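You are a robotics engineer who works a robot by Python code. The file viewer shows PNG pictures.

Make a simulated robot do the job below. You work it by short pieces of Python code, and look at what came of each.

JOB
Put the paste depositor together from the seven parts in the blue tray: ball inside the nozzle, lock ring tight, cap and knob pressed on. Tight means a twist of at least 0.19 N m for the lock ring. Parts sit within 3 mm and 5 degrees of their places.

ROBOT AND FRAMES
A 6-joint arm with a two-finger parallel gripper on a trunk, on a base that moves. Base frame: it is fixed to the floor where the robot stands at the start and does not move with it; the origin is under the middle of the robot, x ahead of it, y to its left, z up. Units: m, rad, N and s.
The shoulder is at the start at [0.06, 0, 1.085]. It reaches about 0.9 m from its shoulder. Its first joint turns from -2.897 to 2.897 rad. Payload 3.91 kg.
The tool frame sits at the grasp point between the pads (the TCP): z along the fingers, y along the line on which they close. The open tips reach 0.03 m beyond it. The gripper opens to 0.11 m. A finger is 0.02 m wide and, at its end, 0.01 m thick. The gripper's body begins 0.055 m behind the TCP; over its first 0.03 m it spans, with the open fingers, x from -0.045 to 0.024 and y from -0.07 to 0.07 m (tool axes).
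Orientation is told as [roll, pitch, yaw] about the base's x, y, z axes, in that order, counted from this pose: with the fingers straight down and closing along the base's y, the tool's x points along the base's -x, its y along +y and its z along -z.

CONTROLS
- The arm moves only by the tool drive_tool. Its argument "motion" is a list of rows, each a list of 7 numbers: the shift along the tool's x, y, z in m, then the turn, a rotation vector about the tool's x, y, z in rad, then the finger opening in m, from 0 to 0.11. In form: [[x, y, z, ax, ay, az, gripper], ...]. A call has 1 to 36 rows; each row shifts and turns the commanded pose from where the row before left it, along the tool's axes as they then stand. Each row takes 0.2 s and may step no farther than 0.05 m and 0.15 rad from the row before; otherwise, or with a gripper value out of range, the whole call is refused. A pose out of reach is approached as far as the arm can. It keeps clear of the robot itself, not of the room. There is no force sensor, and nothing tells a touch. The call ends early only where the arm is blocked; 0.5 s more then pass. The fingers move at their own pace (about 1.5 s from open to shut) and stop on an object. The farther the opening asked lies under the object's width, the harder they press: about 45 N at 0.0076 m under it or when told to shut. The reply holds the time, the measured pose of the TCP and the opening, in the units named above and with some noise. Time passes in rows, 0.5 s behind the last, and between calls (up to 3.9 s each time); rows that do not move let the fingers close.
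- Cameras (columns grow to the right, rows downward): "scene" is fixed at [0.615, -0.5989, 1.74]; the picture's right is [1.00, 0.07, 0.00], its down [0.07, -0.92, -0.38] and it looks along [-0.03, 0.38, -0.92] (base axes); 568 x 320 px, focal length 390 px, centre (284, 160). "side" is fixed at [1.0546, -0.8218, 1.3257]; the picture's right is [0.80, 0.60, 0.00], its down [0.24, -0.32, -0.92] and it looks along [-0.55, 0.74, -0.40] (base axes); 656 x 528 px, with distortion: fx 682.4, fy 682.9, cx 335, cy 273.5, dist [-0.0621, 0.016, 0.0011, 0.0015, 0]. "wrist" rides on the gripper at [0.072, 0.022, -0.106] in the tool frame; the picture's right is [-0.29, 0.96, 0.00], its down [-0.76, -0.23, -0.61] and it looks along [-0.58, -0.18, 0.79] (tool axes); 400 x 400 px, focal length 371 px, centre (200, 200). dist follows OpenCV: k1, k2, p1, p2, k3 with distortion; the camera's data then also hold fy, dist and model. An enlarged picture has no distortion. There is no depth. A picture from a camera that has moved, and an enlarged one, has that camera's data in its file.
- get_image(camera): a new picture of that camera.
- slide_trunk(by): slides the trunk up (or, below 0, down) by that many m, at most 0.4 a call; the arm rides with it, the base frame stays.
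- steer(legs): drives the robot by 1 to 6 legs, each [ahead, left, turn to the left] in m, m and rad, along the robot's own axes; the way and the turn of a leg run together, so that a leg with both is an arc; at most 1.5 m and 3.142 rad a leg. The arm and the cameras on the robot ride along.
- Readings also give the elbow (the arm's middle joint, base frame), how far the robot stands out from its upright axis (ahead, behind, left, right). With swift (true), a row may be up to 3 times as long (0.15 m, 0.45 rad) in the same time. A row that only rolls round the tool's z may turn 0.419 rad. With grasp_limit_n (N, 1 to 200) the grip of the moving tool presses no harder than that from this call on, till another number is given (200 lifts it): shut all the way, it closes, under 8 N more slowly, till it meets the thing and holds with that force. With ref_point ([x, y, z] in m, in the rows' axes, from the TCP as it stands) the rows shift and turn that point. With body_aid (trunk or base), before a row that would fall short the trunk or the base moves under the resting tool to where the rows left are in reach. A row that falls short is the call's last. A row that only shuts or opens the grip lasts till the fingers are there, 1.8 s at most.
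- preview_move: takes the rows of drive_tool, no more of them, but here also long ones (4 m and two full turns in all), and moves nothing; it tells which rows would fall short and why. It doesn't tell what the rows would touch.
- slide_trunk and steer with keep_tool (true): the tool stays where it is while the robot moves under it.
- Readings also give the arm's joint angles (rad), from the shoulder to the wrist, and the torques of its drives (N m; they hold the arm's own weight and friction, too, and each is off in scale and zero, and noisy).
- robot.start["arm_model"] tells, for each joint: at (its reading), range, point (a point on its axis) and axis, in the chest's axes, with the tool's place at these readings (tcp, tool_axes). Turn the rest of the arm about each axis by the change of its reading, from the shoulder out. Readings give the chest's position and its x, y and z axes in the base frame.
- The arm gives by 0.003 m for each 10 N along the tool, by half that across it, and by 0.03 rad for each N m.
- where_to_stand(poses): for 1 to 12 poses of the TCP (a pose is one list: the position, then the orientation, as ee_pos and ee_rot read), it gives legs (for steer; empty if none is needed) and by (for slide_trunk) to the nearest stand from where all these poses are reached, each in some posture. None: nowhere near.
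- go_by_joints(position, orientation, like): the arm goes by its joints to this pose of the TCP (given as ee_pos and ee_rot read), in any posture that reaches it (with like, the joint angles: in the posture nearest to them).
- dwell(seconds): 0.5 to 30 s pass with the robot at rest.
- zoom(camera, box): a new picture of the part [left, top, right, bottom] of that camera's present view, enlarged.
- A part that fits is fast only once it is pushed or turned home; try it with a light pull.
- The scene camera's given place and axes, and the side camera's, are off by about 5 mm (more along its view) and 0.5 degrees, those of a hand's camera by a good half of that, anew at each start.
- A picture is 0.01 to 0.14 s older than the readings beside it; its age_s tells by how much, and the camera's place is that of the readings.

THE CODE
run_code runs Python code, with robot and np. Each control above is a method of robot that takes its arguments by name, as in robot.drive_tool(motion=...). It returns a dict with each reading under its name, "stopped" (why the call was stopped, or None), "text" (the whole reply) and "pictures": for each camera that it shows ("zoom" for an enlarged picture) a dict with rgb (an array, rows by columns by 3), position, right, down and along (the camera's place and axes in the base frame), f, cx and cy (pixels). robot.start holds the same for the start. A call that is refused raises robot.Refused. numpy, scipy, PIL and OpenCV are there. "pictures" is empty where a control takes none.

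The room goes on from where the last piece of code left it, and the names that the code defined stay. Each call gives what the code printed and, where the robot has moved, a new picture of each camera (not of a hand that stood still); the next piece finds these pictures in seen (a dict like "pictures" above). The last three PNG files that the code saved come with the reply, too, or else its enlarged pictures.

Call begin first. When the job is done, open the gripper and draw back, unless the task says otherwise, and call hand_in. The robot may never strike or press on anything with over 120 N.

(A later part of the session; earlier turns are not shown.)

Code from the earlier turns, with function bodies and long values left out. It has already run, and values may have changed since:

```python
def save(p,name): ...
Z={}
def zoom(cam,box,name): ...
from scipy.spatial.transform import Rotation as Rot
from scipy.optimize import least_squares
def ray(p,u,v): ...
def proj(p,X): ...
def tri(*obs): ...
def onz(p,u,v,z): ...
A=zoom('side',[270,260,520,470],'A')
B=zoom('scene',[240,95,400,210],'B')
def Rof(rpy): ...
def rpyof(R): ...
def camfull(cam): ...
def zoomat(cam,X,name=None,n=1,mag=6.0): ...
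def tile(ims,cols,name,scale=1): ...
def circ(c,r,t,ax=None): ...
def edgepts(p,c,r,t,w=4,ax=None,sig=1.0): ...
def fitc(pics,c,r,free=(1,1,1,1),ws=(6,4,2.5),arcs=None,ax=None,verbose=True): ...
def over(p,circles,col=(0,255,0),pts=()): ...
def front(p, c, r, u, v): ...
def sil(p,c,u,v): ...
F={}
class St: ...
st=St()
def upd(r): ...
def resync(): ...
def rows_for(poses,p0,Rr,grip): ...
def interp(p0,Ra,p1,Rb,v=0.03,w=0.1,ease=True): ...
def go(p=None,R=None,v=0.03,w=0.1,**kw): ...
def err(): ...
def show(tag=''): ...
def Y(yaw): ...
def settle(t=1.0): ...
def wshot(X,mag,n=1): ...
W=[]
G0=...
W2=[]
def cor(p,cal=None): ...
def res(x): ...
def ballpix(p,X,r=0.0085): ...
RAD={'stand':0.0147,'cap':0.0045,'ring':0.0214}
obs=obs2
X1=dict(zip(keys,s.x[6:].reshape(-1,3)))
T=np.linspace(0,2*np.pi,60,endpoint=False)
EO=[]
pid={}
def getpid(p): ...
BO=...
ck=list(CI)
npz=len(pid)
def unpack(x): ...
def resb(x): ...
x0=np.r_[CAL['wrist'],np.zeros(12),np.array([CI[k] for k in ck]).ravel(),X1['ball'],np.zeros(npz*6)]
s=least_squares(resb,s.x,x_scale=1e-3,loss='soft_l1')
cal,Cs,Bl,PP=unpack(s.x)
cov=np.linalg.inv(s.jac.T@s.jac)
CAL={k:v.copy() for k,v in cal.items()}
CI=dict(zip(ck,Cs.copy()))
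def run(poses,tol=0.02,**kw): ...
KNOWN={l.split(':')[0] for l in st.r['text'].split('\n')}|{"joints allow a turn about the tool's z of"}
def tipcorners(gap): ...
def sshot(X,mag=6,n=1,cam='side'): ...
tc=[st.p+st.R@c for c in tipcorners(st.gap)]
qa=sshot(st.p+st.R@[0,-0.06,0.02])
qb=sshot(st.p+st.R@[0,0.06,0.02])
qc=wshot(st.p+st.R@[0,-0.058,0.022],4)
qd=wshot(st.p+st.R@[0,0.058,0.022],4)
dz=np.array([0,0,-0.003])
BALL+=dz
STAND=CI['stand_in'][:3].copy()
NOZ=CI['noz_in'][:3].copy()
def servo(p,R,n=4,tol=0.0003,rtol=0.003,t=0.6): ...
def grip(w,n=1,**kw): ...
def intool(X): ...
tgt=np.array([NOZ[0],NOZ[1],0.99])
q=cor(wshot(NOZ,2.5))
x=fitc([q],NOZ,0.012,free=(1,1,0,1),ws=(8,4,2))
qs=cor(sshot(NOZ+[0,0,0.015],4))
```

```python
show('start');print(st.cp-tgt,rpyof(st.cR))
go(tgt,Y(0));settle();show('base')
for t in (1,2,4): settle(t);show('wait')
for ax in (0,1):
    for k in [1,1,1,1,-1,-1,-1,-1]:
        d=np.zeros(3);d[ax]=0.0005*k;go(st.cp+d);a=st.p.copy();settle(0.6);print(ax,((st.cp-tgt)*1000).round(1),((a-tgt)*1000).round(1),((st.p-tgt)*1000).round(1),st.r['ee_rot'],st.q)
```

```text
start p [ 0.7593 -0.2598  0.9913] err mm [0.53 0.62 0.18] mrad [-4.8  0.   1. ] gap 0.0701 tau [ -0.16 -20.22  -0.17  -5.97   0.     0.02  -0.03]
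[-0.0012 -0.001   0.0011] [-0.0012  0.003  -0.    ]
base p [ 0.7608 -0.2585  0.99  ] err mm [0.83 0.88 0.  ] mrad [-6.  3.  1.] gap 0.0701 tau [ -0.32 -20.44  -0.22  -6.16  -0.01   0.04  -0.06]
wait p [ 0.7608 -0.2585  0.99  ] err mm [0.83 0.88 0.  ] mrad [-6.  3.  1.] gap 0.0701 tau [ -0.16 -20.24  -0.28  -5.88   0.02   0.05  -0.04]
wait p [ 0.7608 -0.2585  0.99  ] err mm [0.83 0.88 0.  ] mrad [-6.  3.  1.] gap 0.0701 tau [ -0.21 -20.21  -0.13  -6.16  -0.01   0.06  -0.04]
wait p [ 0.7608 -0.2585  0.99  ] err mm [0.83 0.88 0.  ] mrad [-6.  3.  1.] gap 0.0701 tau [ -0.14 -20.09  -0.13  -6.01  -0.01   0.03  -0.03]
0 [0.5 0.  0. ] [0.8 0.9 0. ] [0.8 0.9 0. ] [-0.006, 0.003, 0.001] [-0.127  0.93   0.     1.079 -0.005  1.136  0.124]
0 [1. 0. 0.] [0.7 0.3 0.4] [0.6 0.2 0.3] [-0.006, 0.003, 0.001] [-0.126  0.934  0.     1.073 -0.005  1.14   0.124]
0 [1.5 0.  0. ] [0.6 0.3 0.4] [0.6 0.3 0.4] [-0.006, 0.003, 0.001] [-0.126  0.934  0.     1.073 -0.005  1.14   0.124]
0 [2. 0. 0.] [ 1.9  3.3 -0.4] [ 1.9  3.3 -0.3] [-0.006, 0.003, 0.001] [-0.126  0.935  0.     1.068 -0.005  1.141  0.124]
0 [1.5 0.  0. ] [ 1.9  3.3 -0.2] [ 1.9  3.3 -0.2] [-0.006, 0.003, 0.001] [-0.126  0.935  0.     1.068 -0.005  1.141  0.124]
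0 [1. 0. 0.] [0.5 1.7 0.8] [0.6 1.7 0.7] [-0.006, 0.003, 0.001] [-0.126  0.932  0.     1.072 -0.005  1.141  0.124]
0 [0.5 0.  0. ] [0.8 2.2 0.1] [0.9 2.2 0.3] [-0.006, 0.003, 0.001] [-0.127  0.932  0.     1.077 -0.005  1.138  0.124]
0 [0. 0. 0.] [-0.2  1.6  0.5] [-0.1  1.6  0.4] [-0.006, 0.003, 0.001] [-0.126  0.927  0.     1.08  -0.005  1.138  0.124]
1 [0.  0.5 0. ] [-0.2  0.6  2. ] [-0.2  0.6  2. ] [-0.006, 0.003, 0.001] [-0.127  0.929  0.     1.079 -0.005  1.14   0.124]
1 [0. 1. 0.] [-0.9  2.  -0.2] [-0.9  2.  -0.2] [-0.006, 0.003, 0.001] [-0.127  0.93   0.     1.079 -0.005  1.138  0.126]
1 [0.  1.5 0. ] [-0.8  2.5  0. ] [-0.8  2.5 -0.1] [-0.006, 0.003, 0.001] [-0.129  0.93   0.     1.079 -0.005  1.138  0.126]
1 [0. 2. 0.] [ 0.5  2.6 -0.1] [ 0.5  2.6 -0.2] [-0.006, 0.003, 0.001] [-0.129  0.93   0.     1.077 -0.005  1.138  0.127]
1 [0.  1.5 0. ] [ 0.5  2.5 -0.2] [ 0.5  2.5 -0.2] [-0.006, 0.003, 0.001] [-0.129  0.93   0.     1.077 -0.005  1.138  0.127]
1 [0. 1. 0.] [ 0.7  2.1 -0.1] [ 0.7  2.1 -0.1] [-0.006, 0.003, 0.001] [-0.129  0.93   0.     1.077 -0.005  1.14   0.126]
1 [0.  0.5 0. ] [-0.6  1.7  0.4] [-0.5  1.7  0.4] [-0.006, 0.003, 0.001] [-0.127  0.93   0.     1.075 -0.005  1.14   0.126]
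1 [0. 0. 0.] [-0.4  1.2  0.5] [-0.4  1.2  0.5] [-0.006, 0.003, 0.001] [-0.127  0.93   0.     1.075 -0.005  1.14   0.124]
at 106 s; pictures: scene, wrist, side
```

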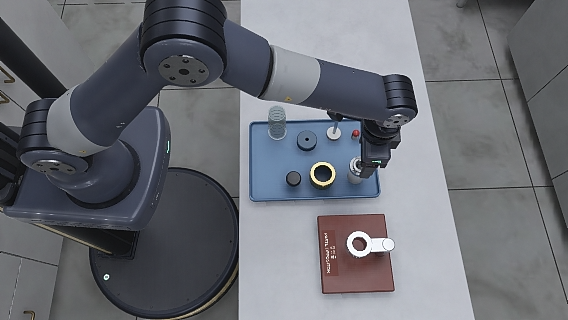

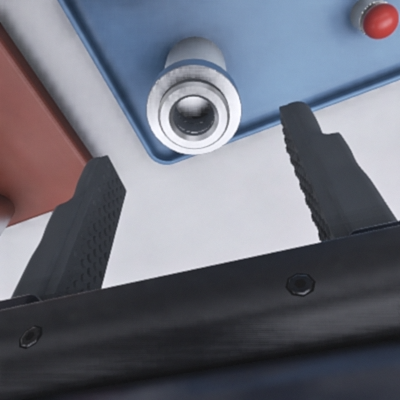

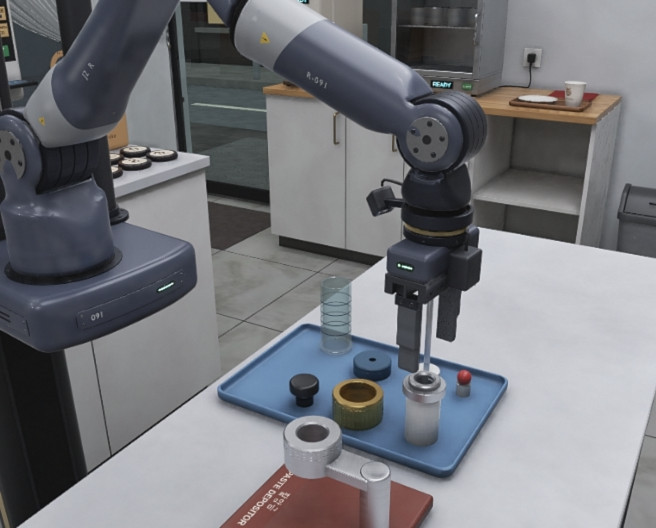

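```python
seenp=set()
for p in W+W2:
    if tuple(p['tp']) in seenp: continue
    seenp.add(tuple(p['tp']))
    print(p['tR'].T@(p['position']-p['tp']),p['tR'].T@p['along'],p['tR'].T@p['right'])
for ax in (0,1):
    for k in [1,1,1,-1,-1,-1]:
        d=np.zeros(3);d[ax]=0.0005*k;go(st.cp+d);settle(0.5)
        q=cor(wshot(NOZ,2.5));x=fitc([q],NOZ,0.012,free=(1,1,0,1),ws=(12,8,4,2),verbose=False)
        print(ax,'cmd',((st.cp-tgt)*1000).round(1),'read',((st.p-tgt)*1000).round(1),'cam',((q['position']-tgt)*1000).round(1),'cam-noz',((q['position']-x[:3])*1000).round(2),q['along'])
```

```text
[ 0.0715  0.022  -0.1052] [-0.5802 -0.1781  0.7947] [-0.2911  0.9567  0.002 ]
[ 0.0722  0.0227 -0.1055] [-0.5807 -0.1758  0.795 ] [-0.2902  0.957  -0.0003]
[ 0.0723  0.0221 -0.1055] [-0.5809 -0.1768  0.7946] [-0.2902  0.957   0.0008]
[ 0.0722  0.0209 -0.1062] [-0.5827 -0.1754  0.7935] [-0.291   0.9567 -0.0024]
[ 0.0725  0.0232 -0.1074] [-0.5827 -0.1768  0.7933] [-0.2901  0.957   0.0001]
[ 0.0728  0.0214 -0.1066] [-0.5826 -0.1748  0.7937] [-0.2889  0.9573 -0.0011]
[ 0.0708  0.0216 -0.1073] [-0.5811 -0.1771  0.7944] [-0.2898  0.9571  0.0014]
[ 0.0737  0.0233 -0.1068] [-0.5816 -0.1745  0.7944] [-0.2882  0.9575 -0.0005]
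[ 0.0714  0.0217 -0.1064] [-0.5816 -0.1789  0.7935] [-0.2913  0.9567  0.0022]
[ 0.0702  0.0214 -0.1062] [-0.5818 -0.1761  0.7941] [-0.2898  0.9571 -0.0001]
[ 0.0705  0.0217 -0.1059] [-0.5814 -0.1771  0.7941] [-0.2915  0.9566 -0.    ]
[ 0.0711  0.0228 -0.1056] [-0.5801 -0.1761  0.7954] [-0.2877  0.9578  0.0023]
[ 0.0734  0.0206 -0.105 ] [-0.5809 -0.177   0.7945] [-0.2884  0.9576  0.0024]
0 cmd [0.5 0.  0. ] read [-0.4  1.2  0.5] cam [-73.1  25.4 104.6] cam-noz [-72.79  25.35 164.82] [ 0.5807 -0.177  -0.7947]
0 cmd [1. 0. 0.] read [1.2 1.5 0. ] cam [-71.9  24.9 104.4] cam-noz [-71.65  24.67 164.62] [ 0.5812 -0.1758 -0.7945]
0 cmd [1.5 0.  0. ] read [1.2 1.5 0. ] cam [-71.9  24.9 104.4] cam-noz [-71.63  24.68 164.62] [ 0.5813 -0.1758 -0.7945]
0 cmd [1. 0. 0.] read [ 1.2  1.  -0.4] cam [-72.3  24.5 103.4] cam-noz [-71.55  24.86 163.62] [ 0.582  -0.1764 -0.7938]
0 cmd [0.5 0.  0. ] read [ 1.2  0.9 -0.4] cam [-72.4  24.4 103.4] cam-noz [-71.54  24.79 163.62] [ 0.5821 -0.1764 -0.7938]
0 cmd [0. 0. 0.] read [ 2.1  0.2 -0.8] cam [-72.1  24.5 103.8] cam-noz [-72.21  24.26 164.02] [ 0.581  -0.1765 -0.7946]
1 cmd [0.  0.5 0. ] read [ 2.2  0.8 -0.8] cam [-72.   25.  103.8] cam-noz [-72.09  24.79 164.02] [ 0.5809 -0.1765 -0.7946]
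1 cmd [0. 1. 0.] read [0.9 1.5 0.3] cam [-72.6  25.3 104.3] cam-noz [-73.13  25.13 164.52] [ 0.581  -0.1755 -0.7948]
1 cmd [0.  1.5 0. ] read [-0.4  3.4 -0.5] cam [-72.5  25.8 104.4] cam-noz [-73.03  25.67 164.62] [ 0.5809 -0.1755 -0.7948]
1 cmd [0. 1. 0.] read [-0.4  3.4 -0.5] cam [-72.5  25.8 104.4] cam-noz [-73.03  25.66 164.62] [ 0.581  -0.1755 -0.7948]
1 cmd [0.  0.5 0. ] read [-0.2  2.9 -0.4] cam [-72.3  25.3 104.5] cam-noz [-72.86  25.15 164.72] [ 0.5809 -0.1755 -0.7948]
1 cmd [0. 0. 0.] read [-0.5  0.5 -0.9] cam [-73.1  24.2 104.9] cam-noz [-73.58  24.68 165.12] [ 0.5817 -0.1766 -0.794 ]
at 117 s; pictures: scene, wrist, side, 290_zoom.png, 294_zoom.png, 298_zoom.png
```

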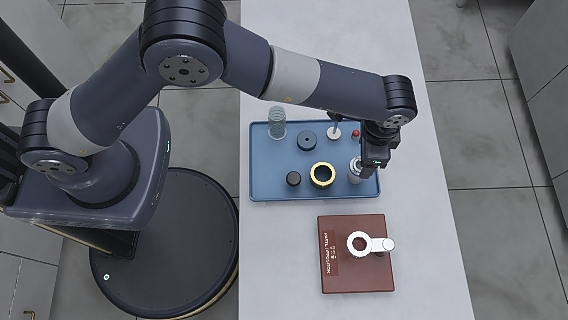

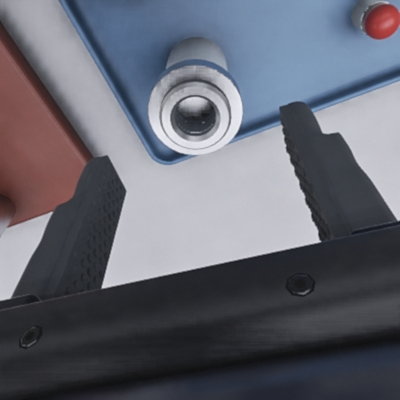

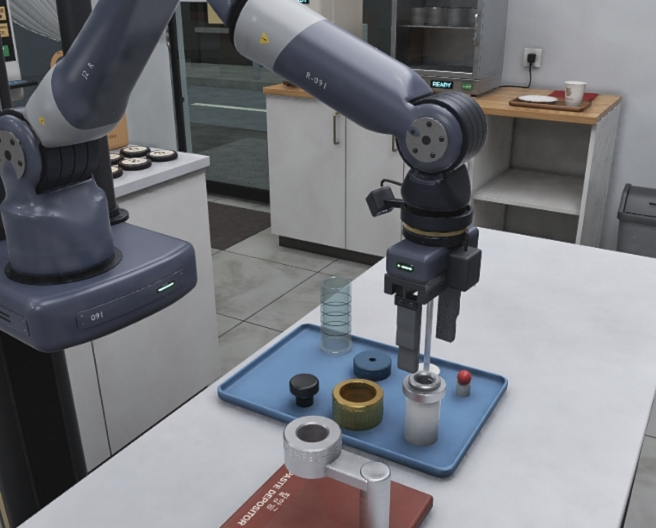

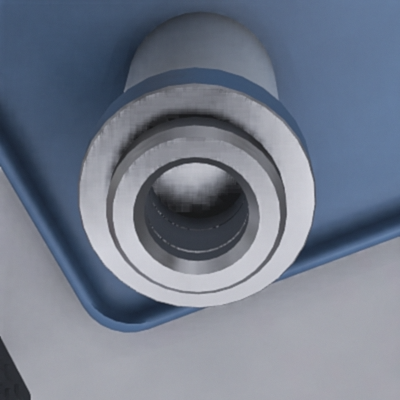

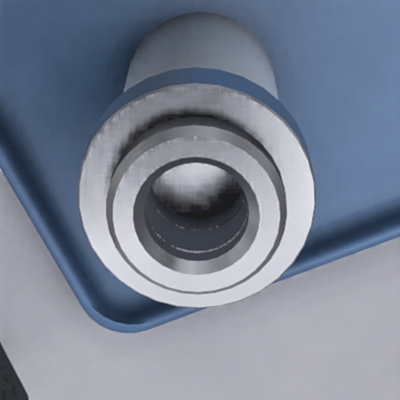

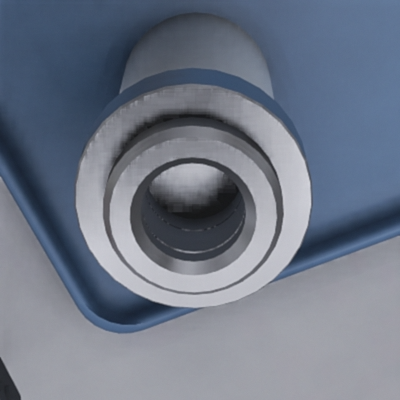

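```python
U=[];seenp=set()
for p in W+W2:
    if tuple(p['tp']) in seenp: continue
    seenp.add(tuple(p['tp']));U.append(p)
MP=np.mean([p['tR'].T@(p['position']-p['tp']) for p in U],0)
MM=Rot.from_matrix([p['tR'].T@np.stack([p['right'],p['down'],p['along']],1) for p in U]).mean().as_matrix()
print(MP,MM)
def toolpose(p):
    M=Rot.from_matrix(np.stack([p['right'],p['down'],p['along']],1)).as_matrix();R=M@MM.T
    return np.array(p['position'])-R@MP,R
def campose(): return toolpose(robot.get_image(camera='wrist')['pictures']['wrist'])
def tf(p):
    q=dict(p);q['position']=MP;q['right'],q['down'],q['along']=MM.T;return cor(q)
def cerr():
    p,R=campose();return (p-st.cp),Rot.from_matrix(R@st.cR.T).as_rotvec()
def cshow(tag=''):
    e=cerr();print(tag,'cmd',st.cp,'err mm',(e[0]*1e3).round(1),'mrad',(e[1]*1e3).round(1),'gap',st.gap,'tau',st.tau.round(2))
def relabel(es):
    es=np.array(es);st.cp=st.cp+es[:,0].mean(0);st.cR=Rot.from_rotvec(es[:,1].mean(0)).as_matrix()@st.cR
es=[]
for d,yaw in [([0.01,0,0],0.1),([0,0.01,0],-0.1),([-0.01,0,0],0.1),([0,-0.01,0],-0.1),([0,0,0.01],0.05),([0,0,0],0)]:
    go(tgt+d,Y(yaw));settle(0.6);es.append(cerr());cshow()
relabel(es)
go([NOZ[0],NOZ[1],0.9455],Y(0),v=0.01);settle();cshow()
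q=wshot(NOZ,2.0);t=tf(q);x=fitc([t],[0,0,0.0158],0.012,free=(1,1,0,1),ws=(12,8,4,2))
qs=cor(sshot(NOZ+[0,0,-0.005],5))
tile([over(t,[x]),over(qs,[CI['noz_in']])],2,'t1.png')
```

```text
[ 0.0719  0.022  -0.1061] [[-0.2899 -0.7602 -0.5814]
 [ 0.9571 -0.2299 -0.1765]
 [ 0.0005 -0.6076  0.7942]]
 cmd [ 0.77   -0.2594  0.99  ] err mm [ 2.1  0.9 -0.8] mrad [-4.7 -1.2 -6.7] gap 0.0701 tau [ -0.22 -20.76  -0.18  -6.05  -0.02   0.04  -0.04]
 cmd [ 0.76   -0.2494  0.99  ] err mm [2.1 0.9 1.2] mrad [ 1.5 -5.3  1.6] gap 0.0701 tau [ -0.17 -19.92  -0.1   -6.26   0.01   0.04  -0.08]
 cmd [ 0.75   -0.2594  0.99  ] err mm [1.9 1.  0.2] mrad [-1.3  4.  -4.6] gap 0.0701 tau [ -0.22 -19.67  -0.14  -6.02   0.02   0.03  -0.02]
 cmd [ 0.76   -0.2694  0.99  ] err mm [1.9 1.9 0.4] mrad [-1.4  2.2  0.6] gap 0.0701 tau [ -0.2  -20.43  -0.09  -6.09   0.02   0.06  -0.05]
 cmd [ 0.76   -0.2594  1.    ] err mm [0.8 2.1 1.1] mrad [-4.6 -2.2 -3.3] gap 0.0701 tau [ -0.17 -20.06  -0.05  -5.96   0.01   0.04  -0.02]
 cmd [ 0.76   -0.2594  0.99  ] err mm [-0.6  2.6 -1.7] mrad [-3.5  1.3  3.5] gap 0.0701 tau [ -0.26 -20.44  -0.16  -6.1    0.01   0.04  -0.05]
 cmd [ 0.76   -0.2594  0.9455] err mm [-1.3  0.9  0.8] mrad [-5.5  1.3  3.3] gap 0.0701 tau [ -0.16 -20.72  -0.19  -5.65   0.     0.04  -0.03]
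  fit [-0.0004 -0.0001  0.0158] d=0.0243 med res 0.23 113
at 129 s; pictures: scene, wrist, side, t1.png
```

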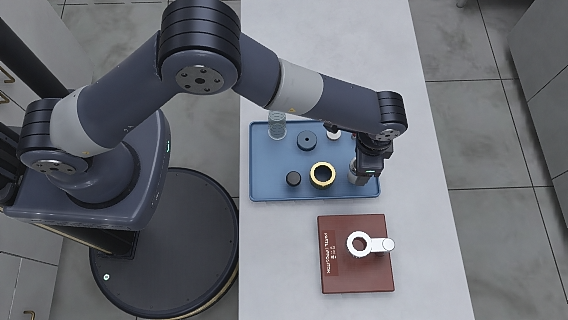

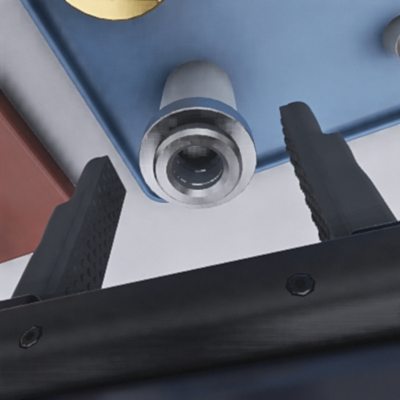

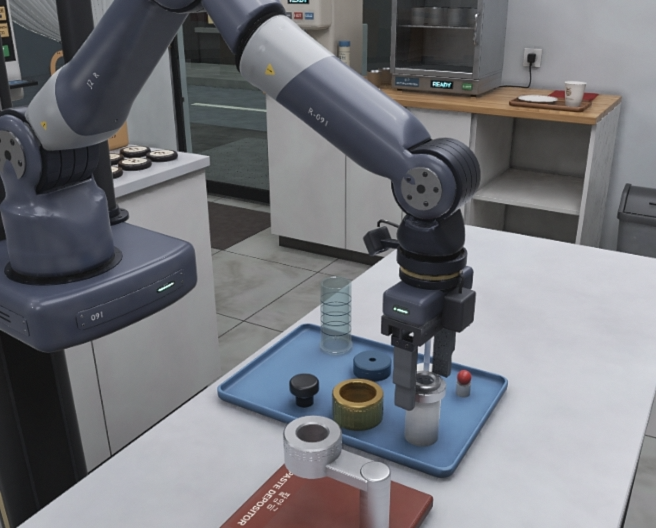

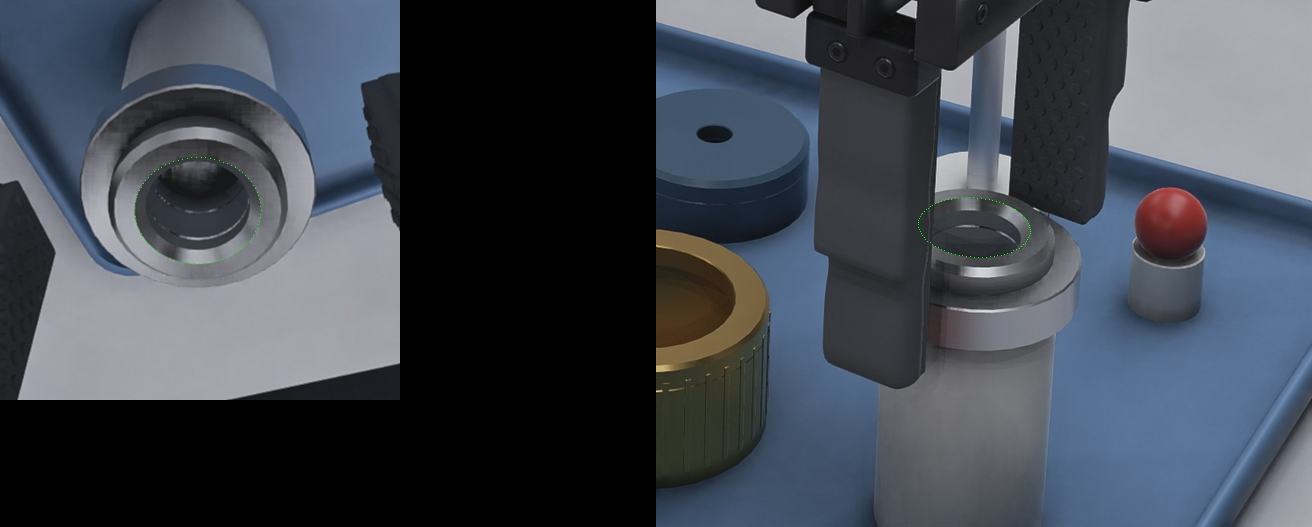

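```python
grip(0.0,1,grasp_limit_n=30);settle();cshow('closed')
q=wshot(NOZ,2.0);t=tf(q);x=fitc([t],[0,0,0.0158],0.012,free=(1,1,0,1),ws=(12,8,4,2))
go(st.cp+[0,0,0.015],v=0.004);settle(0.5);cshow()
q1=sshot(NOZ+[0,0,0.0],4)
go([NOZ[0],NOZ[1],1.075],v=0.012);settle();cshow()
q=wshot(st.p+[0,0,-0.016],2.0);t=tf(q);x=fitc([t],[0,0,0.0158],0.012,free=(1,1,0,1),ws=(12,8,4,2))
qs=cor(sshot(st.p+[0,0,-0.05],6))
tile([over(t,[x]),q1['rgb'],qs['rgb']],3,'t1.png')
```

```text
closed cmd [ 0.76   -0.2594  0.9455] err mm [-0.9 -0.1 -0.4] mrad [ 0.7 -2.3 -2.1] gap 0.0463 tau [  0.09 -20.78   0.06  -5.91  -0.09  -0.05  -0.01]
  fit [-0.0006 -0.0003  0.0158] d=0.0244 med res 0.23 107
 cmd [ 0.76   -0.2594  0.9605] err mm [-1.  -0.2  0.5] mrad [-0.4 -1.2 -2.1] gap 0.0463 tau [ -0.39 -21.69  -0.06  -6.54   0.01   0.04  -0.06]
 cmd [ 0.76   -0.2594  1.075 ] err mm [-0.8  0.1 -1. ] mrad [ 0.5 -1.4 -2.7] gap 0.0463 tau [ -0.14 -20.94  -0.18  -7.46   0.02   0.03  -0.05]
  fit [-0.0006 -0.0004  0.0158] d=0.0244 med res 0.23 118
at 137 s; pictures: scene, wrist, side, t1.png
```

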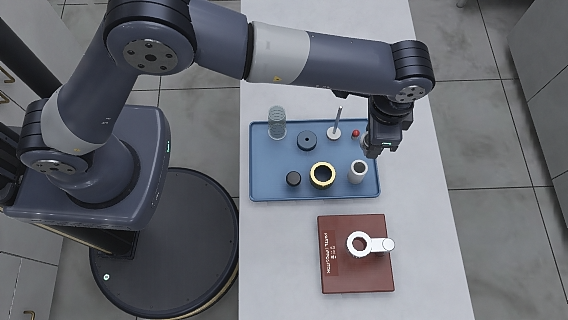

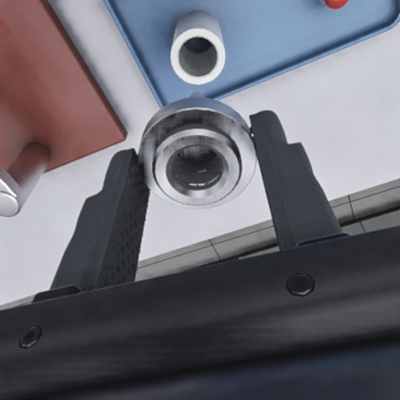

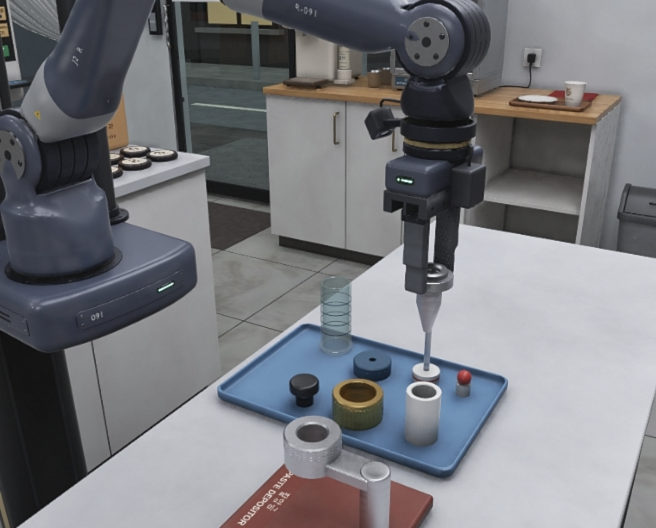

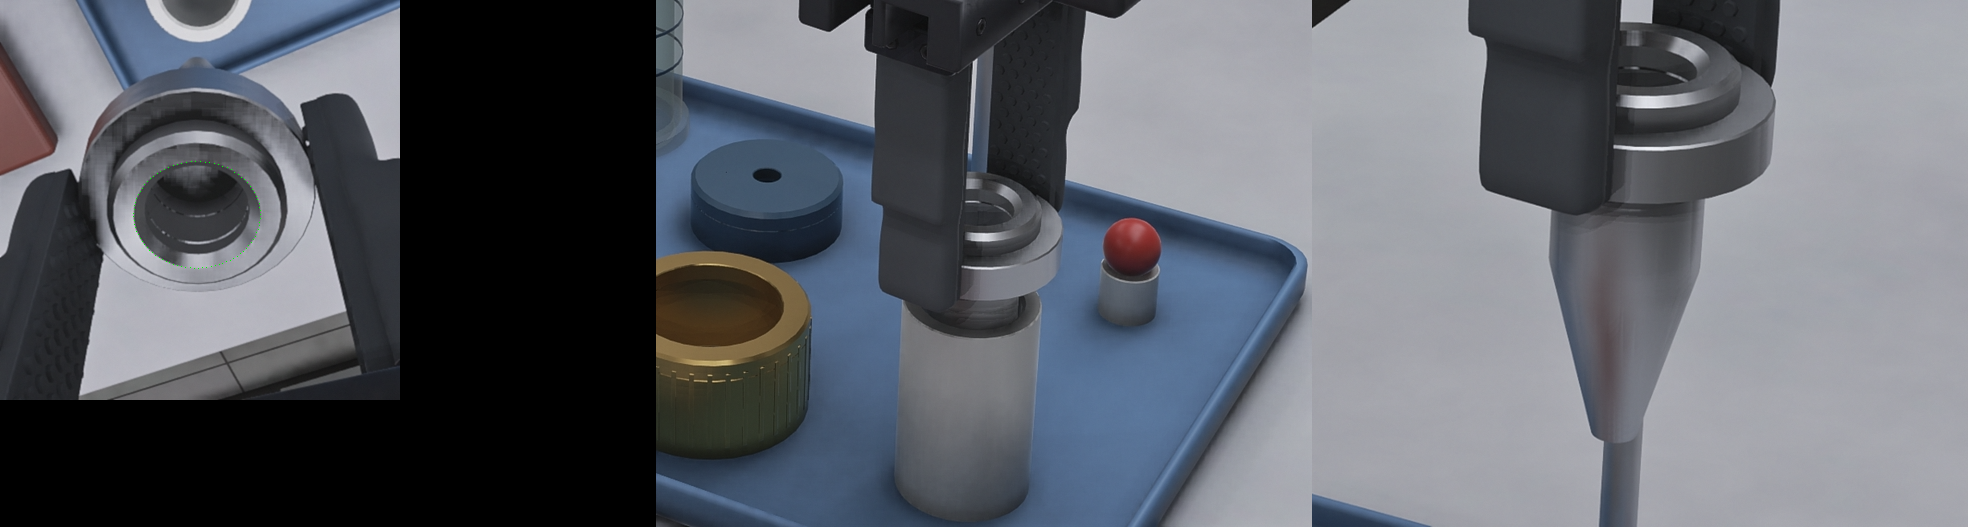

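```python
AM=robot.start['arm_model'];JI=[0,1,3,4,5,6]
def fk(q):
    R=np.eye(3);t=np.zeros(3);ps=[];axs=[]
    for i in JI:
        a=np.array(AM['axis'][i]);a=a/np.linalg.norm(a);p=np.array(AM['point'][i])
        ps.append(R@p+t);axs.append(R@a)
        Ri=Rot.from_rotvec(a*(q[i]-AM['at'][i])).as_matrix()
        t=R@(p-Ri@p)+t;R=R@Ri
    return R@np.array(AM['tcp'])+t,R@np.array(AM['tool_axes']).T,np.array(ps),np.array(axs)
def jac(q):
    p,R,ps,axs=fk(q);return np.vstack([np.cross(axs,p-ps).T,axs.T])
def tau(n=3):
    return np.mean([upd(robot.dwell(seconds=0.5))['joint torques'] for i in range(n)],0)
def force(t,t0):
    # force of the world on the tool
    J=jac(st.q);w=np.array([1/0.08,1/0.1,1/0.08,1/0.03,1/0.03,1/0.03])
    d=(t-t0)[JI];return np.linalg.lstsq((J[:3].T)[:3],-d[:3],rcond=None)[0]
print(fk(st.q)[0]+st.r['chest position'],st.p)
held=np.array([-0.0006,-0.0004,0])
go([STAND[0],STAND[1],1.075],v=0.025);go([STAND[0],STAND[1],1.06],v=0.01);settle();cshow()
def standmeas(mag=3,z=None,r=0.0149,arc=None,X=None):
    X=STAND if X is None else X
    q=wshot(X,mag);t=tf(q);p,R=toolpose(q);c=R.T@(X-p)
    x=fitc([t],c,r,free=(1,1,0,1),ws=(12,8,4,2),arcs=[arc]);return t,x
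t,x=standmeas()
qs=cor(sshot(STAND+[0,0,0.02],6))
p,R=campose()
ax=[p+R@(held+[0,0,z]) for z in (0.0158,0.0315,0.08,0.0954)]
tile([over(t,[x]),over(qs,[CI['stand_in']],pts=ax)],2,'t1.png')
```

```text
[ 0.758  -0.2584  1.0746] [ 0.7598 -0.2599  1.0736]
 cmd [ 0.7507 -0.4425  1.06  ] err mm [-1.5 -1.   1.7] mrad [ 0.8 -1.4 -3.6] gap 0.0463 tau [ -0.24 -21.06  -0.12  -7.27   0.01   0.03  -0.05]
  fit [-0.0013  0.0012  0.0971] d=0.0300 med res 0.20 94
at 141 s; pictures: scene, wrist, side, t1.png
```

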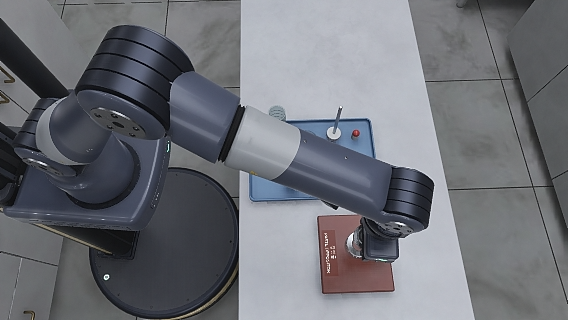

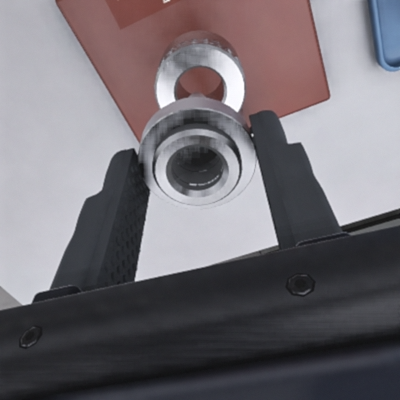

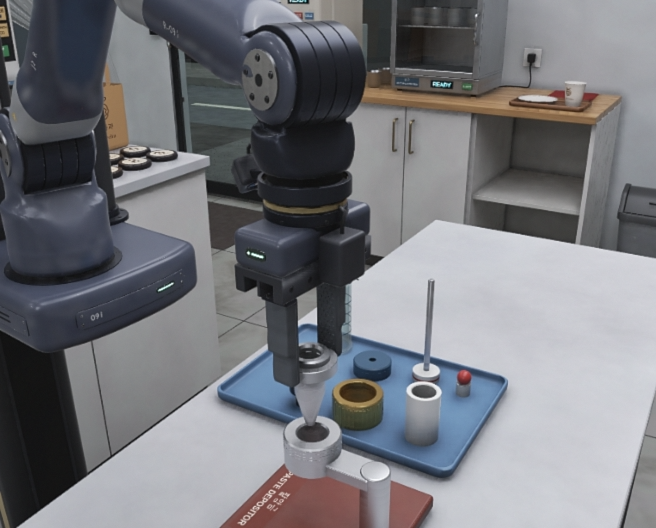

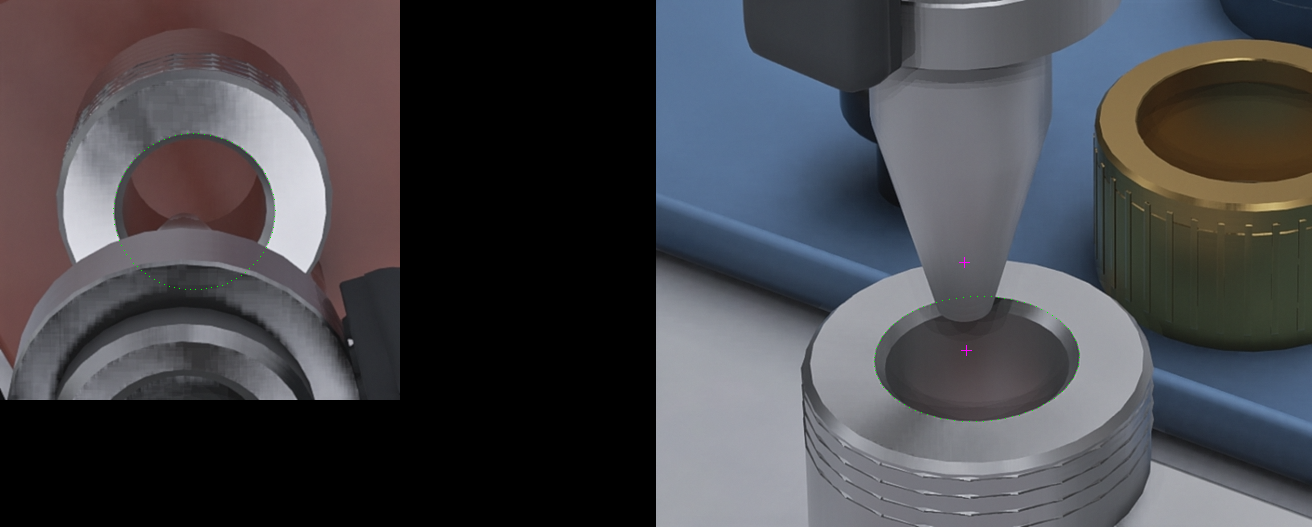

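```python
go(st.cp+st.cR@np.r_[(x[:2]-held[:2]),0]);go([*st.cp[:2],1.025],v=0.008);settle();cshow()
qs=cor(sshot(STAND+[0,0,0.01],6))
p,R=campose();print('axis at stand',p+R@(held+[0,0,0.06])-STAND)
def descend(z1,step=0.001,fmax=6,t0=None,v=0.003,quiet=False):
    t0=tau(2) if t0 is None else t0
    while st.cp[2]>z1+1e-6:
        go([*st.cp[:2],max(z1,st.cp[2]-step)],v=v);f=force(tau(1),t0)
        p,R=campose()
        if not quiet: print('z cmd %.4f meas %.4f'%(st.cp[2],p[2]),'xy err',((p-st.cp)[:2]*1e3).round(1),'F',f.round(1),'gap',st.gap)
        if np.linalg.norm(f)>fmax: break
    return t0
t0=descend(1.003,0.004)
qs2=cor(sshot(STAND+[0,0,0.01],6))
tile([over(qs,[CI['stand_in']]),qs2['rgb']],2,'t1.png')
```

```text
cmd [ 0.7514 -0.4409  1.025 ] err mm [-1.9 -0.6 -0.2] mrad [ 2.1 -1.1 -3. ] gap 0.0463 tau [ -0.25 -21.38  -0.16  -7.07   0.01   0.06  -0.04]
axis at stand [-0.0005  0.0008  0.0002]
z cmd 1.0210 meas 1.0210 xy err [-2.2  0. ] F [ 1.6 -0.2 -1.2] gap 0.0463
z cmd 1.0170 meas 1.0164 xy err [-1.7 -1.1] F [ 0.3 -1.1 -0.3] gap 0.0463
z cmd 1.0130 meas 1.0132 xy err [ 0.3 -0.5] F [-0.1 -0.6 -0.5] gap 0.0463
z cmd 1.0090 meas 1.0086 xy err [-2.  -0.1] F [ 0.7 -0.3 -0.6] gap 0.0463
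z cmd 1.0050 meas 1.0050 xy err [-2.4 -1.1] F [-0.5 -2.7  0.3] gap 0.0463
z cmd 1.0030 meas 1.0035 xy err [-2.4 -0.7] F [ 2.4 -1.2 -1.7] gap 0.0463
at 153 s; pictures: scene, wrist, side, t1.png
```

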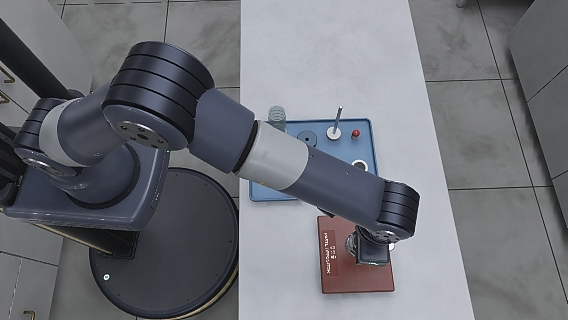

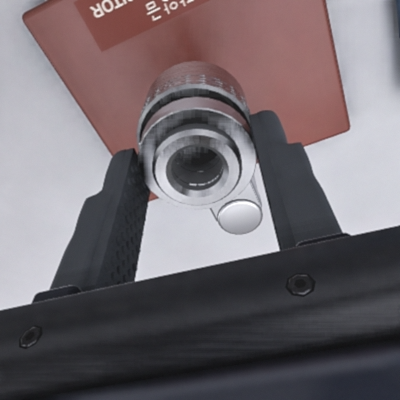

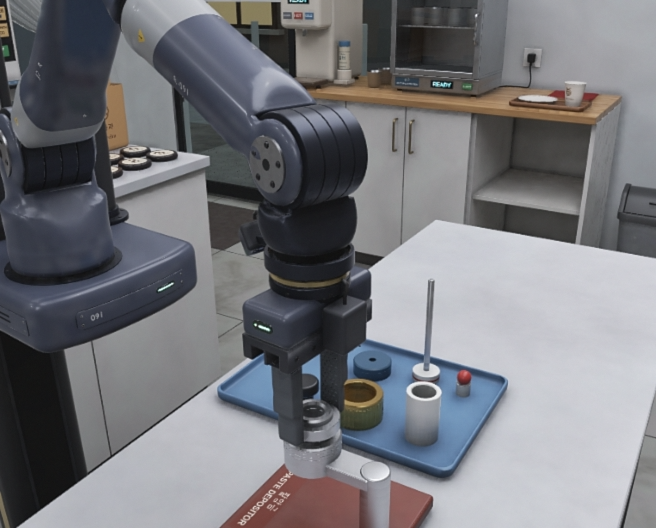

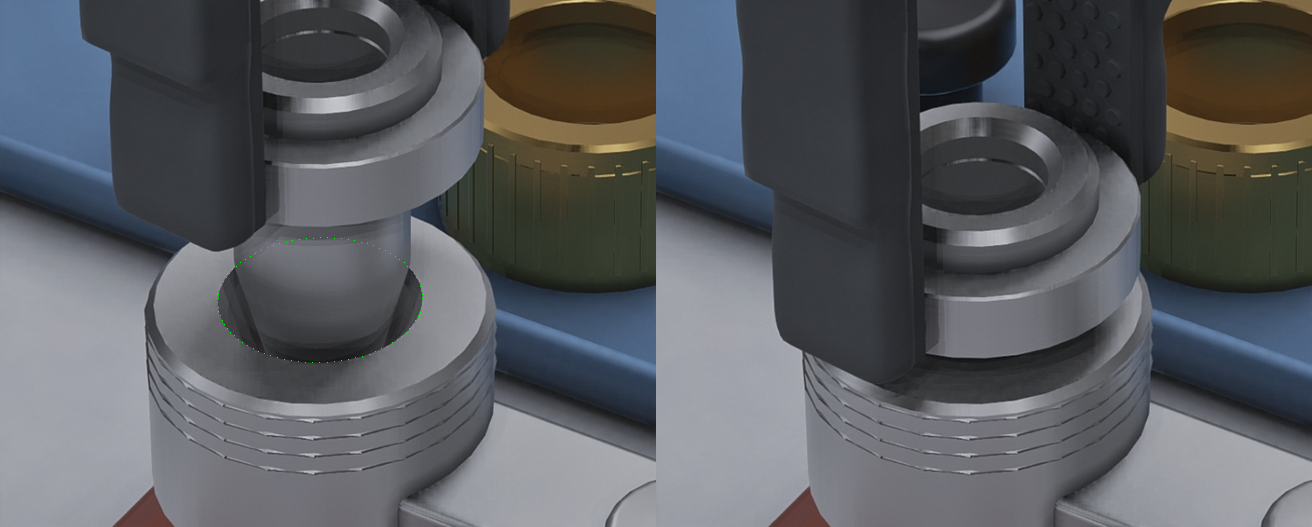

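```python
t0=descend(0.993,0.001,fmax=7,t0=t0)
qs2=cor(sshot(STAND+[0,0,0.01],6));save(qs2,'t1.png')
```

```text
z cmd 1.0020 meas 1.0030 xy err [-0.6 -1.3] F [ 0.9 -0.6 -0.5] gap 0.0463
z cmd 1.0010 meas 1.0020 xy err [-1.7 -1.7] F [ 1.4 -0.3 -1.3] gap 0.0463
z cmd 1.0000 meas 1.0000 xy err [-2.1 -1.9] F [ 0.8 -1.1 -0.4] gap 0.0463
z cmd 0.9990 meas 1.0004 xy err [-0.6 -0.3] F [ 0.7 -2.9  0. ] gap 0.0463
z cmd 0.9980 meas 0.9989 xy err [-0.6 -1.3] F [ 1.3 -1.1 -0.7] gap 0.0463
z cmd 0.9970 meas 0.9979 xy err [-1.3 -0.7] F [ 1.5 -0.3 -1. ] gap 0.0463
z cmd 0.9960 meas 0.9971 xy err [ 0.3 -2. ] F [ 0.6 -0.6  0.2] gap 0.0463
z cmd 0.9950 meas 0.9970 xy err [ 0.2 -2.1] F [ 1.4 -1.   3.5] gap 0.0463
z cmd 0.9940 meas 0.9970 xy err [ 0.3 -2.1] F [-0.5 -0.   7. ] gap 0.0463
z cmd 0.9930 meas 0.9970 xy err [ 0.3 -2. ] F [ 1.8 -2.9  7.3] gap 0.0463
at 162 s; pictures: scene, wrist, side, t1.png
```

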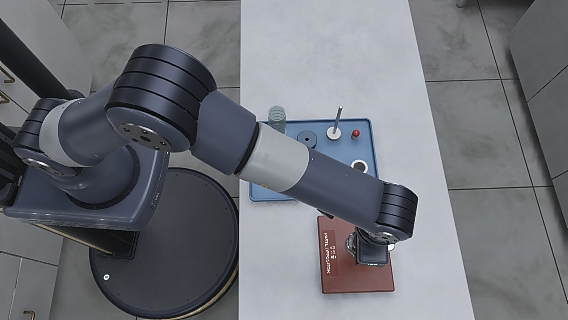

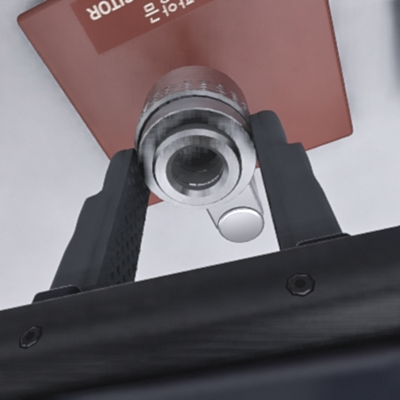

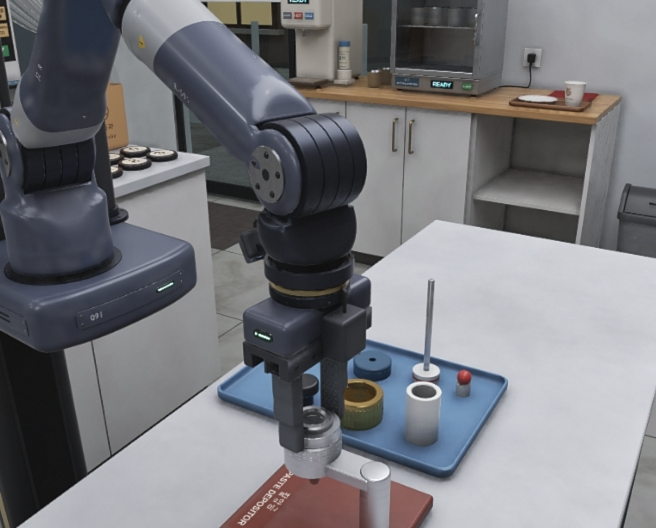

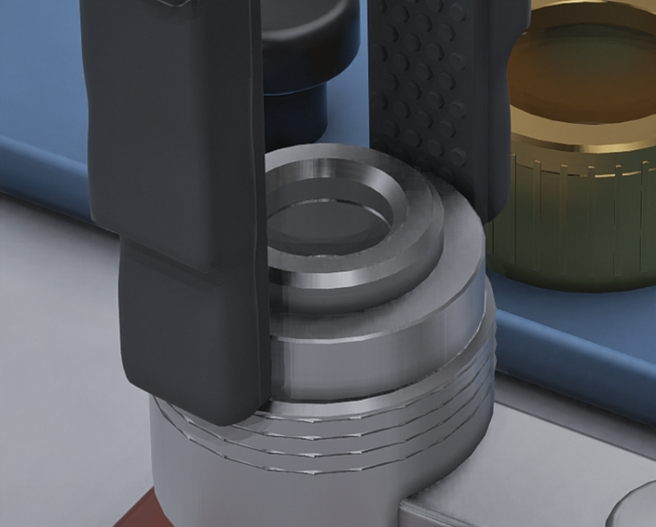

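```python
go([*st.cp[:2],0.9955],v=0.002);grip(0.065);go([*st.cp[:2],1.03],v=0.01);settle()
q=wshot(STAND+[0,0,0.0157],3);qs=cor(sshot(STAND+[0,0,0.01],6))
NZ=fitc([cor(q),qs],STAND+[0,0,0.0157],0.012,ws=(8,4,2))
im1=over(cor(q),[NZ]);im2=over(qs,[NZ])
# other part positions with calibrated cameras
print('rodtop',tri((cor(dict(A,cam='side')),418,49),(cor(dict(B,cam='scene')),342,33)))
st.grip=0.04
go([*st.cp[:2],1.06]);go([BALL[0],BALL[1],1.06],Y(-0.46));go([BALL[0],BALL[1],0.96],v=0.015);settle();cshow()
def ballmeas():
    q=wshot(BALL,4);t=tf(q);p,R=toolpose(q);c=R.T@(BALL-p);uv,sa=ballpix(t,c);X=onz(t,*uv,c[2]);print('ball in tool',X,'d',2*sa*np.linalg.norm(X-t['position']));return t,X
t,X=ballmeas()
tile([im1,im2,over(t,[],pts=[X])],3,'t1.png')
```

```text
fit [ 0.7516 -0.4425  0.9811] d=0.0242 med res 0.24 153
rodtop (array([ 0.7051, -0.1522,  0.9933]), [np.float64(0.00010853418852036349), np.float64(0.00010853418852041755)])
 cmd [ 0.7585 -0.1539  0.96  ] err mm [ 0.2 -0.9  0.1] mrad [-3.2 -1.8  3.2] gap 0.04 tau [ -0.26 -21.26  -0.09  -5.99   0.01   0.03  -0.04]
ball in tool [0.0009 0.0015 0.0821] d 0.01713294840033414
at 174 s; pictures: scene, wrist, side, t1.png
```

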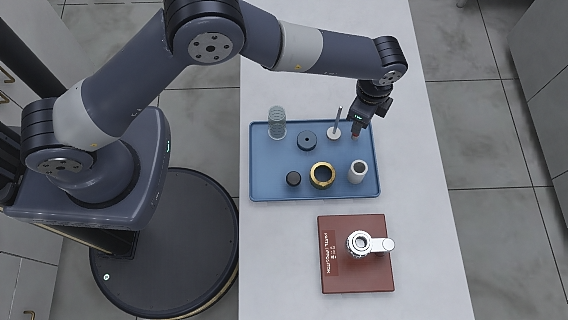

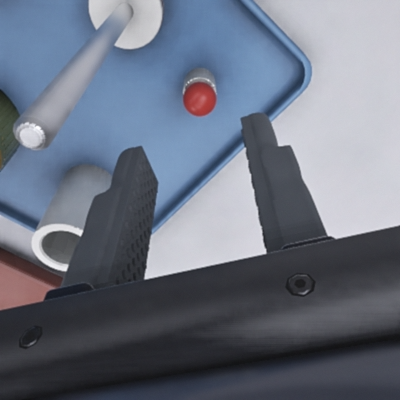

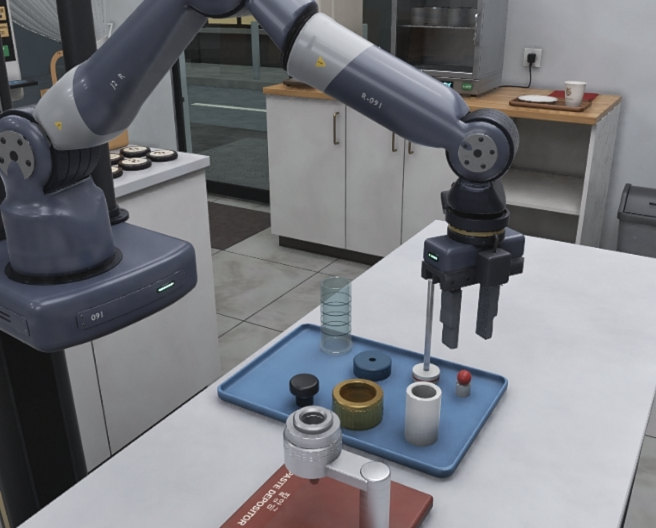

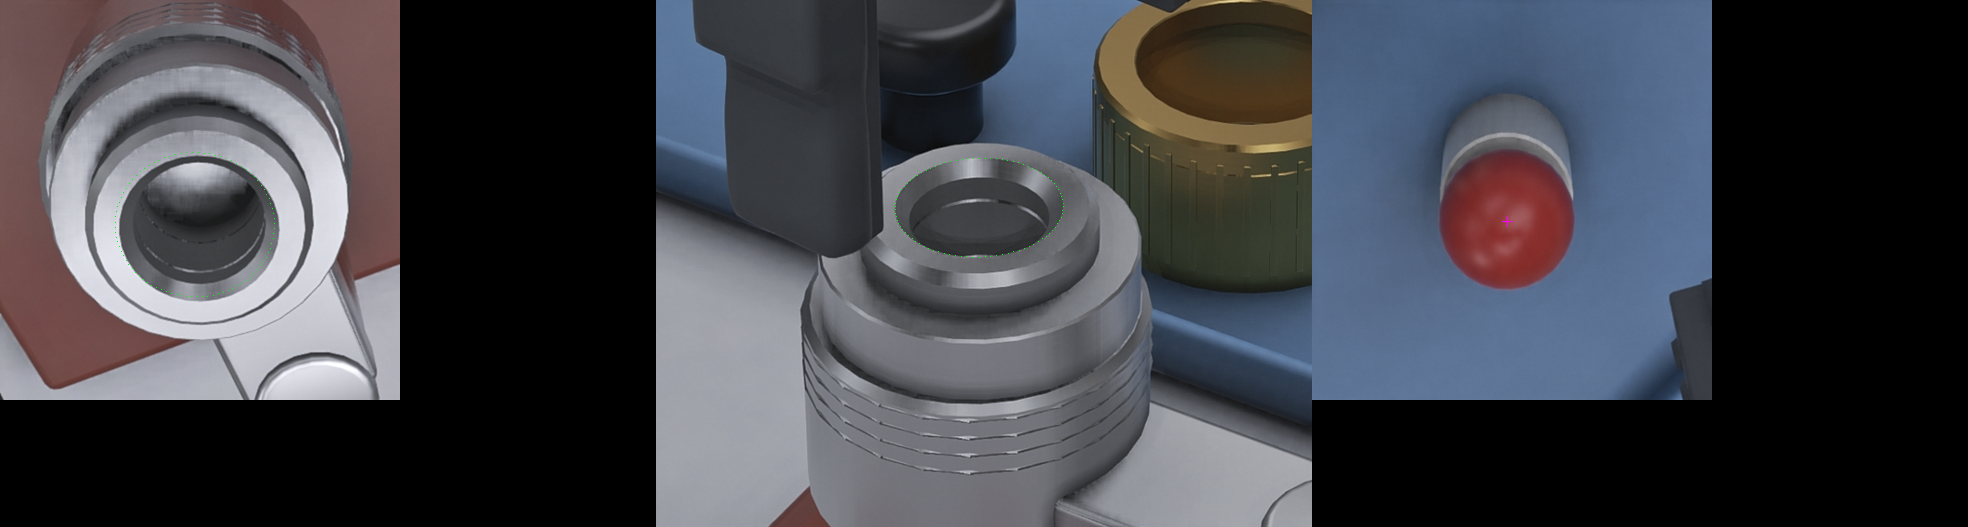

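```python
go(st.cp+st.cR@np.r_[X[:2]*0.7,0]);go([*st.cp[:2],0.925],v=0.008);settle(0.5);
q0=cor(sshot([0.73,-0.15,0.97],2.5))
t0=descend(0.9035,0.007,fmax=5,v=0.004)
t,X=ballmeas()
qs=cor(sshot(BALL,6))
tile([over(t,[],pts=[X]),q0['rgb'],qs['rgb']],3,'t1.png')
```

```text
z cmd 0.9180 meas 0.9175 xy err [-0.5 -1.8] F [ 1.3  0.4 -1.3] gap 0.04
z cmd 0.9110 meas 0.9118 xy err [-0.4 -1.3] F [ 1.3  0.4 -1.2] gap 0.04
z cmd 0.9040 meas 0.9037 xy err [-2.2 -0.6] F [ 1.   0.3 -0.6] gap 0.04
z cmd 0.9035 meas 0.9037 xy err [-2.2 -0.6] F [ 0.9  0.5 -0.9] gap 0.04
ball in tool [0.0001 0.0005 0.0257] d 0.01607296969714129
at 182 s; pictures: scene, wrist, side, t1.png
```

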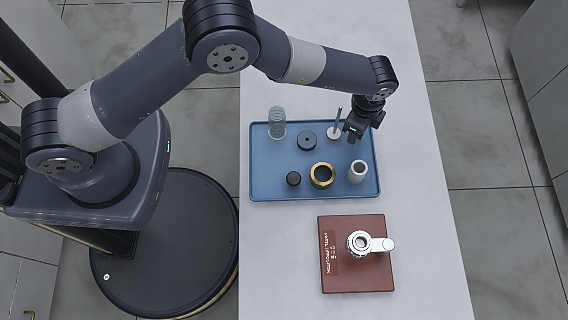

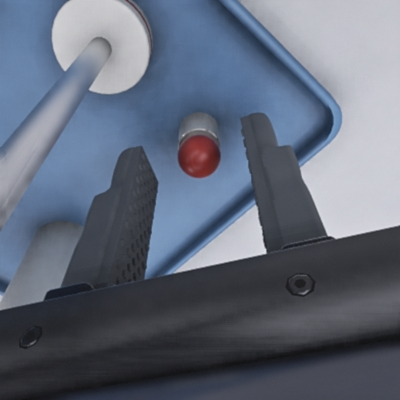

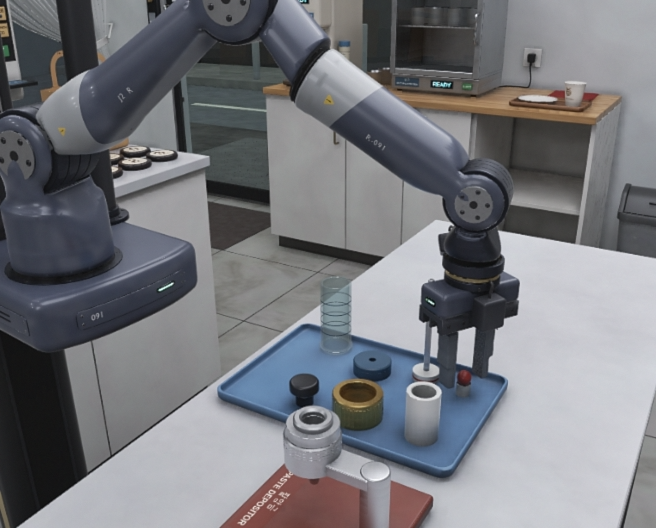

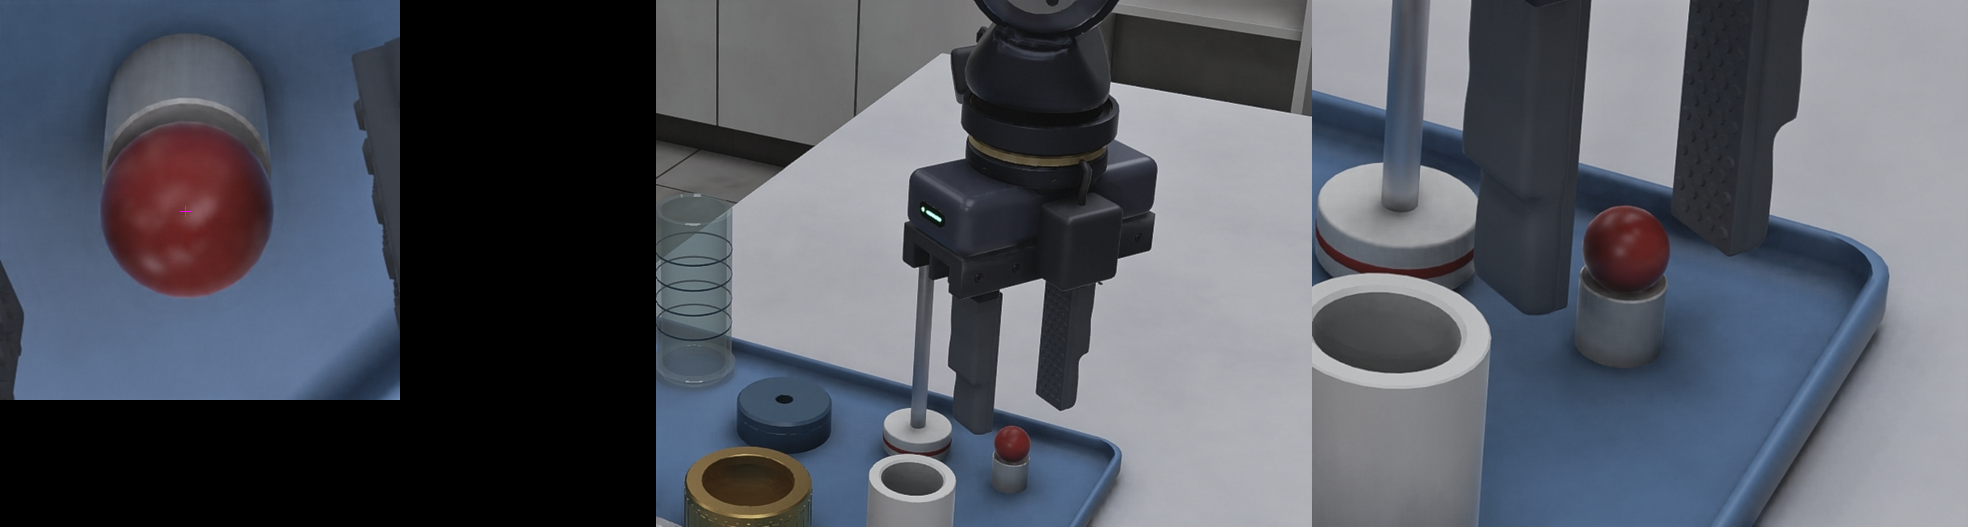

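```python
go([*st.cp[:2],0.9027],v=0.002)
grip(0.024);grip(0.0,1,grasp_limit_n=7);settle();cshow('closed')
grip(0.0,1,grasp_limit_n=12);settle(0.5)
qs=cor(sshot(BALL,6))
go(st.cp+[0,0,0.015],v=0.004);settle(0.5);cshow()
qs2=cor(sshot(BALL,6))
q=wshot(st.p+[0,0,-0.025],4);t=tf(q);uv,sa=ballpix(t,[0,0,0.025]);XB=onz(t,*uv,0.025);print(XB)
tile([t['rgb'],qs['rgb'],qs2['rgb']],3,'t1.png')
```

```text
closed cmd [ 0.7584 -0.1527  0.9027] err mm [-0.2  0.4  1.1] mrad [ 2.5 -0.9 -4.8] gap 0.017 tau [ -0.22 -21.97  -0.06  -5.57   0.03   0.03  -0.02]
 cmd [ 0.7584 -0.1527  0.9177] err mm [-0.1 -1.1  0.5] mrad [ 0.9 -1.7 -5.8] gap 0.017 tau [ -0.34 -21.26   0.01  -5.82   0.03   0.04  -0.06]
[ 0.0001 -0.0007  0.025 ]
at 188 s; pictures: scene, wrist, side, t1.png
```

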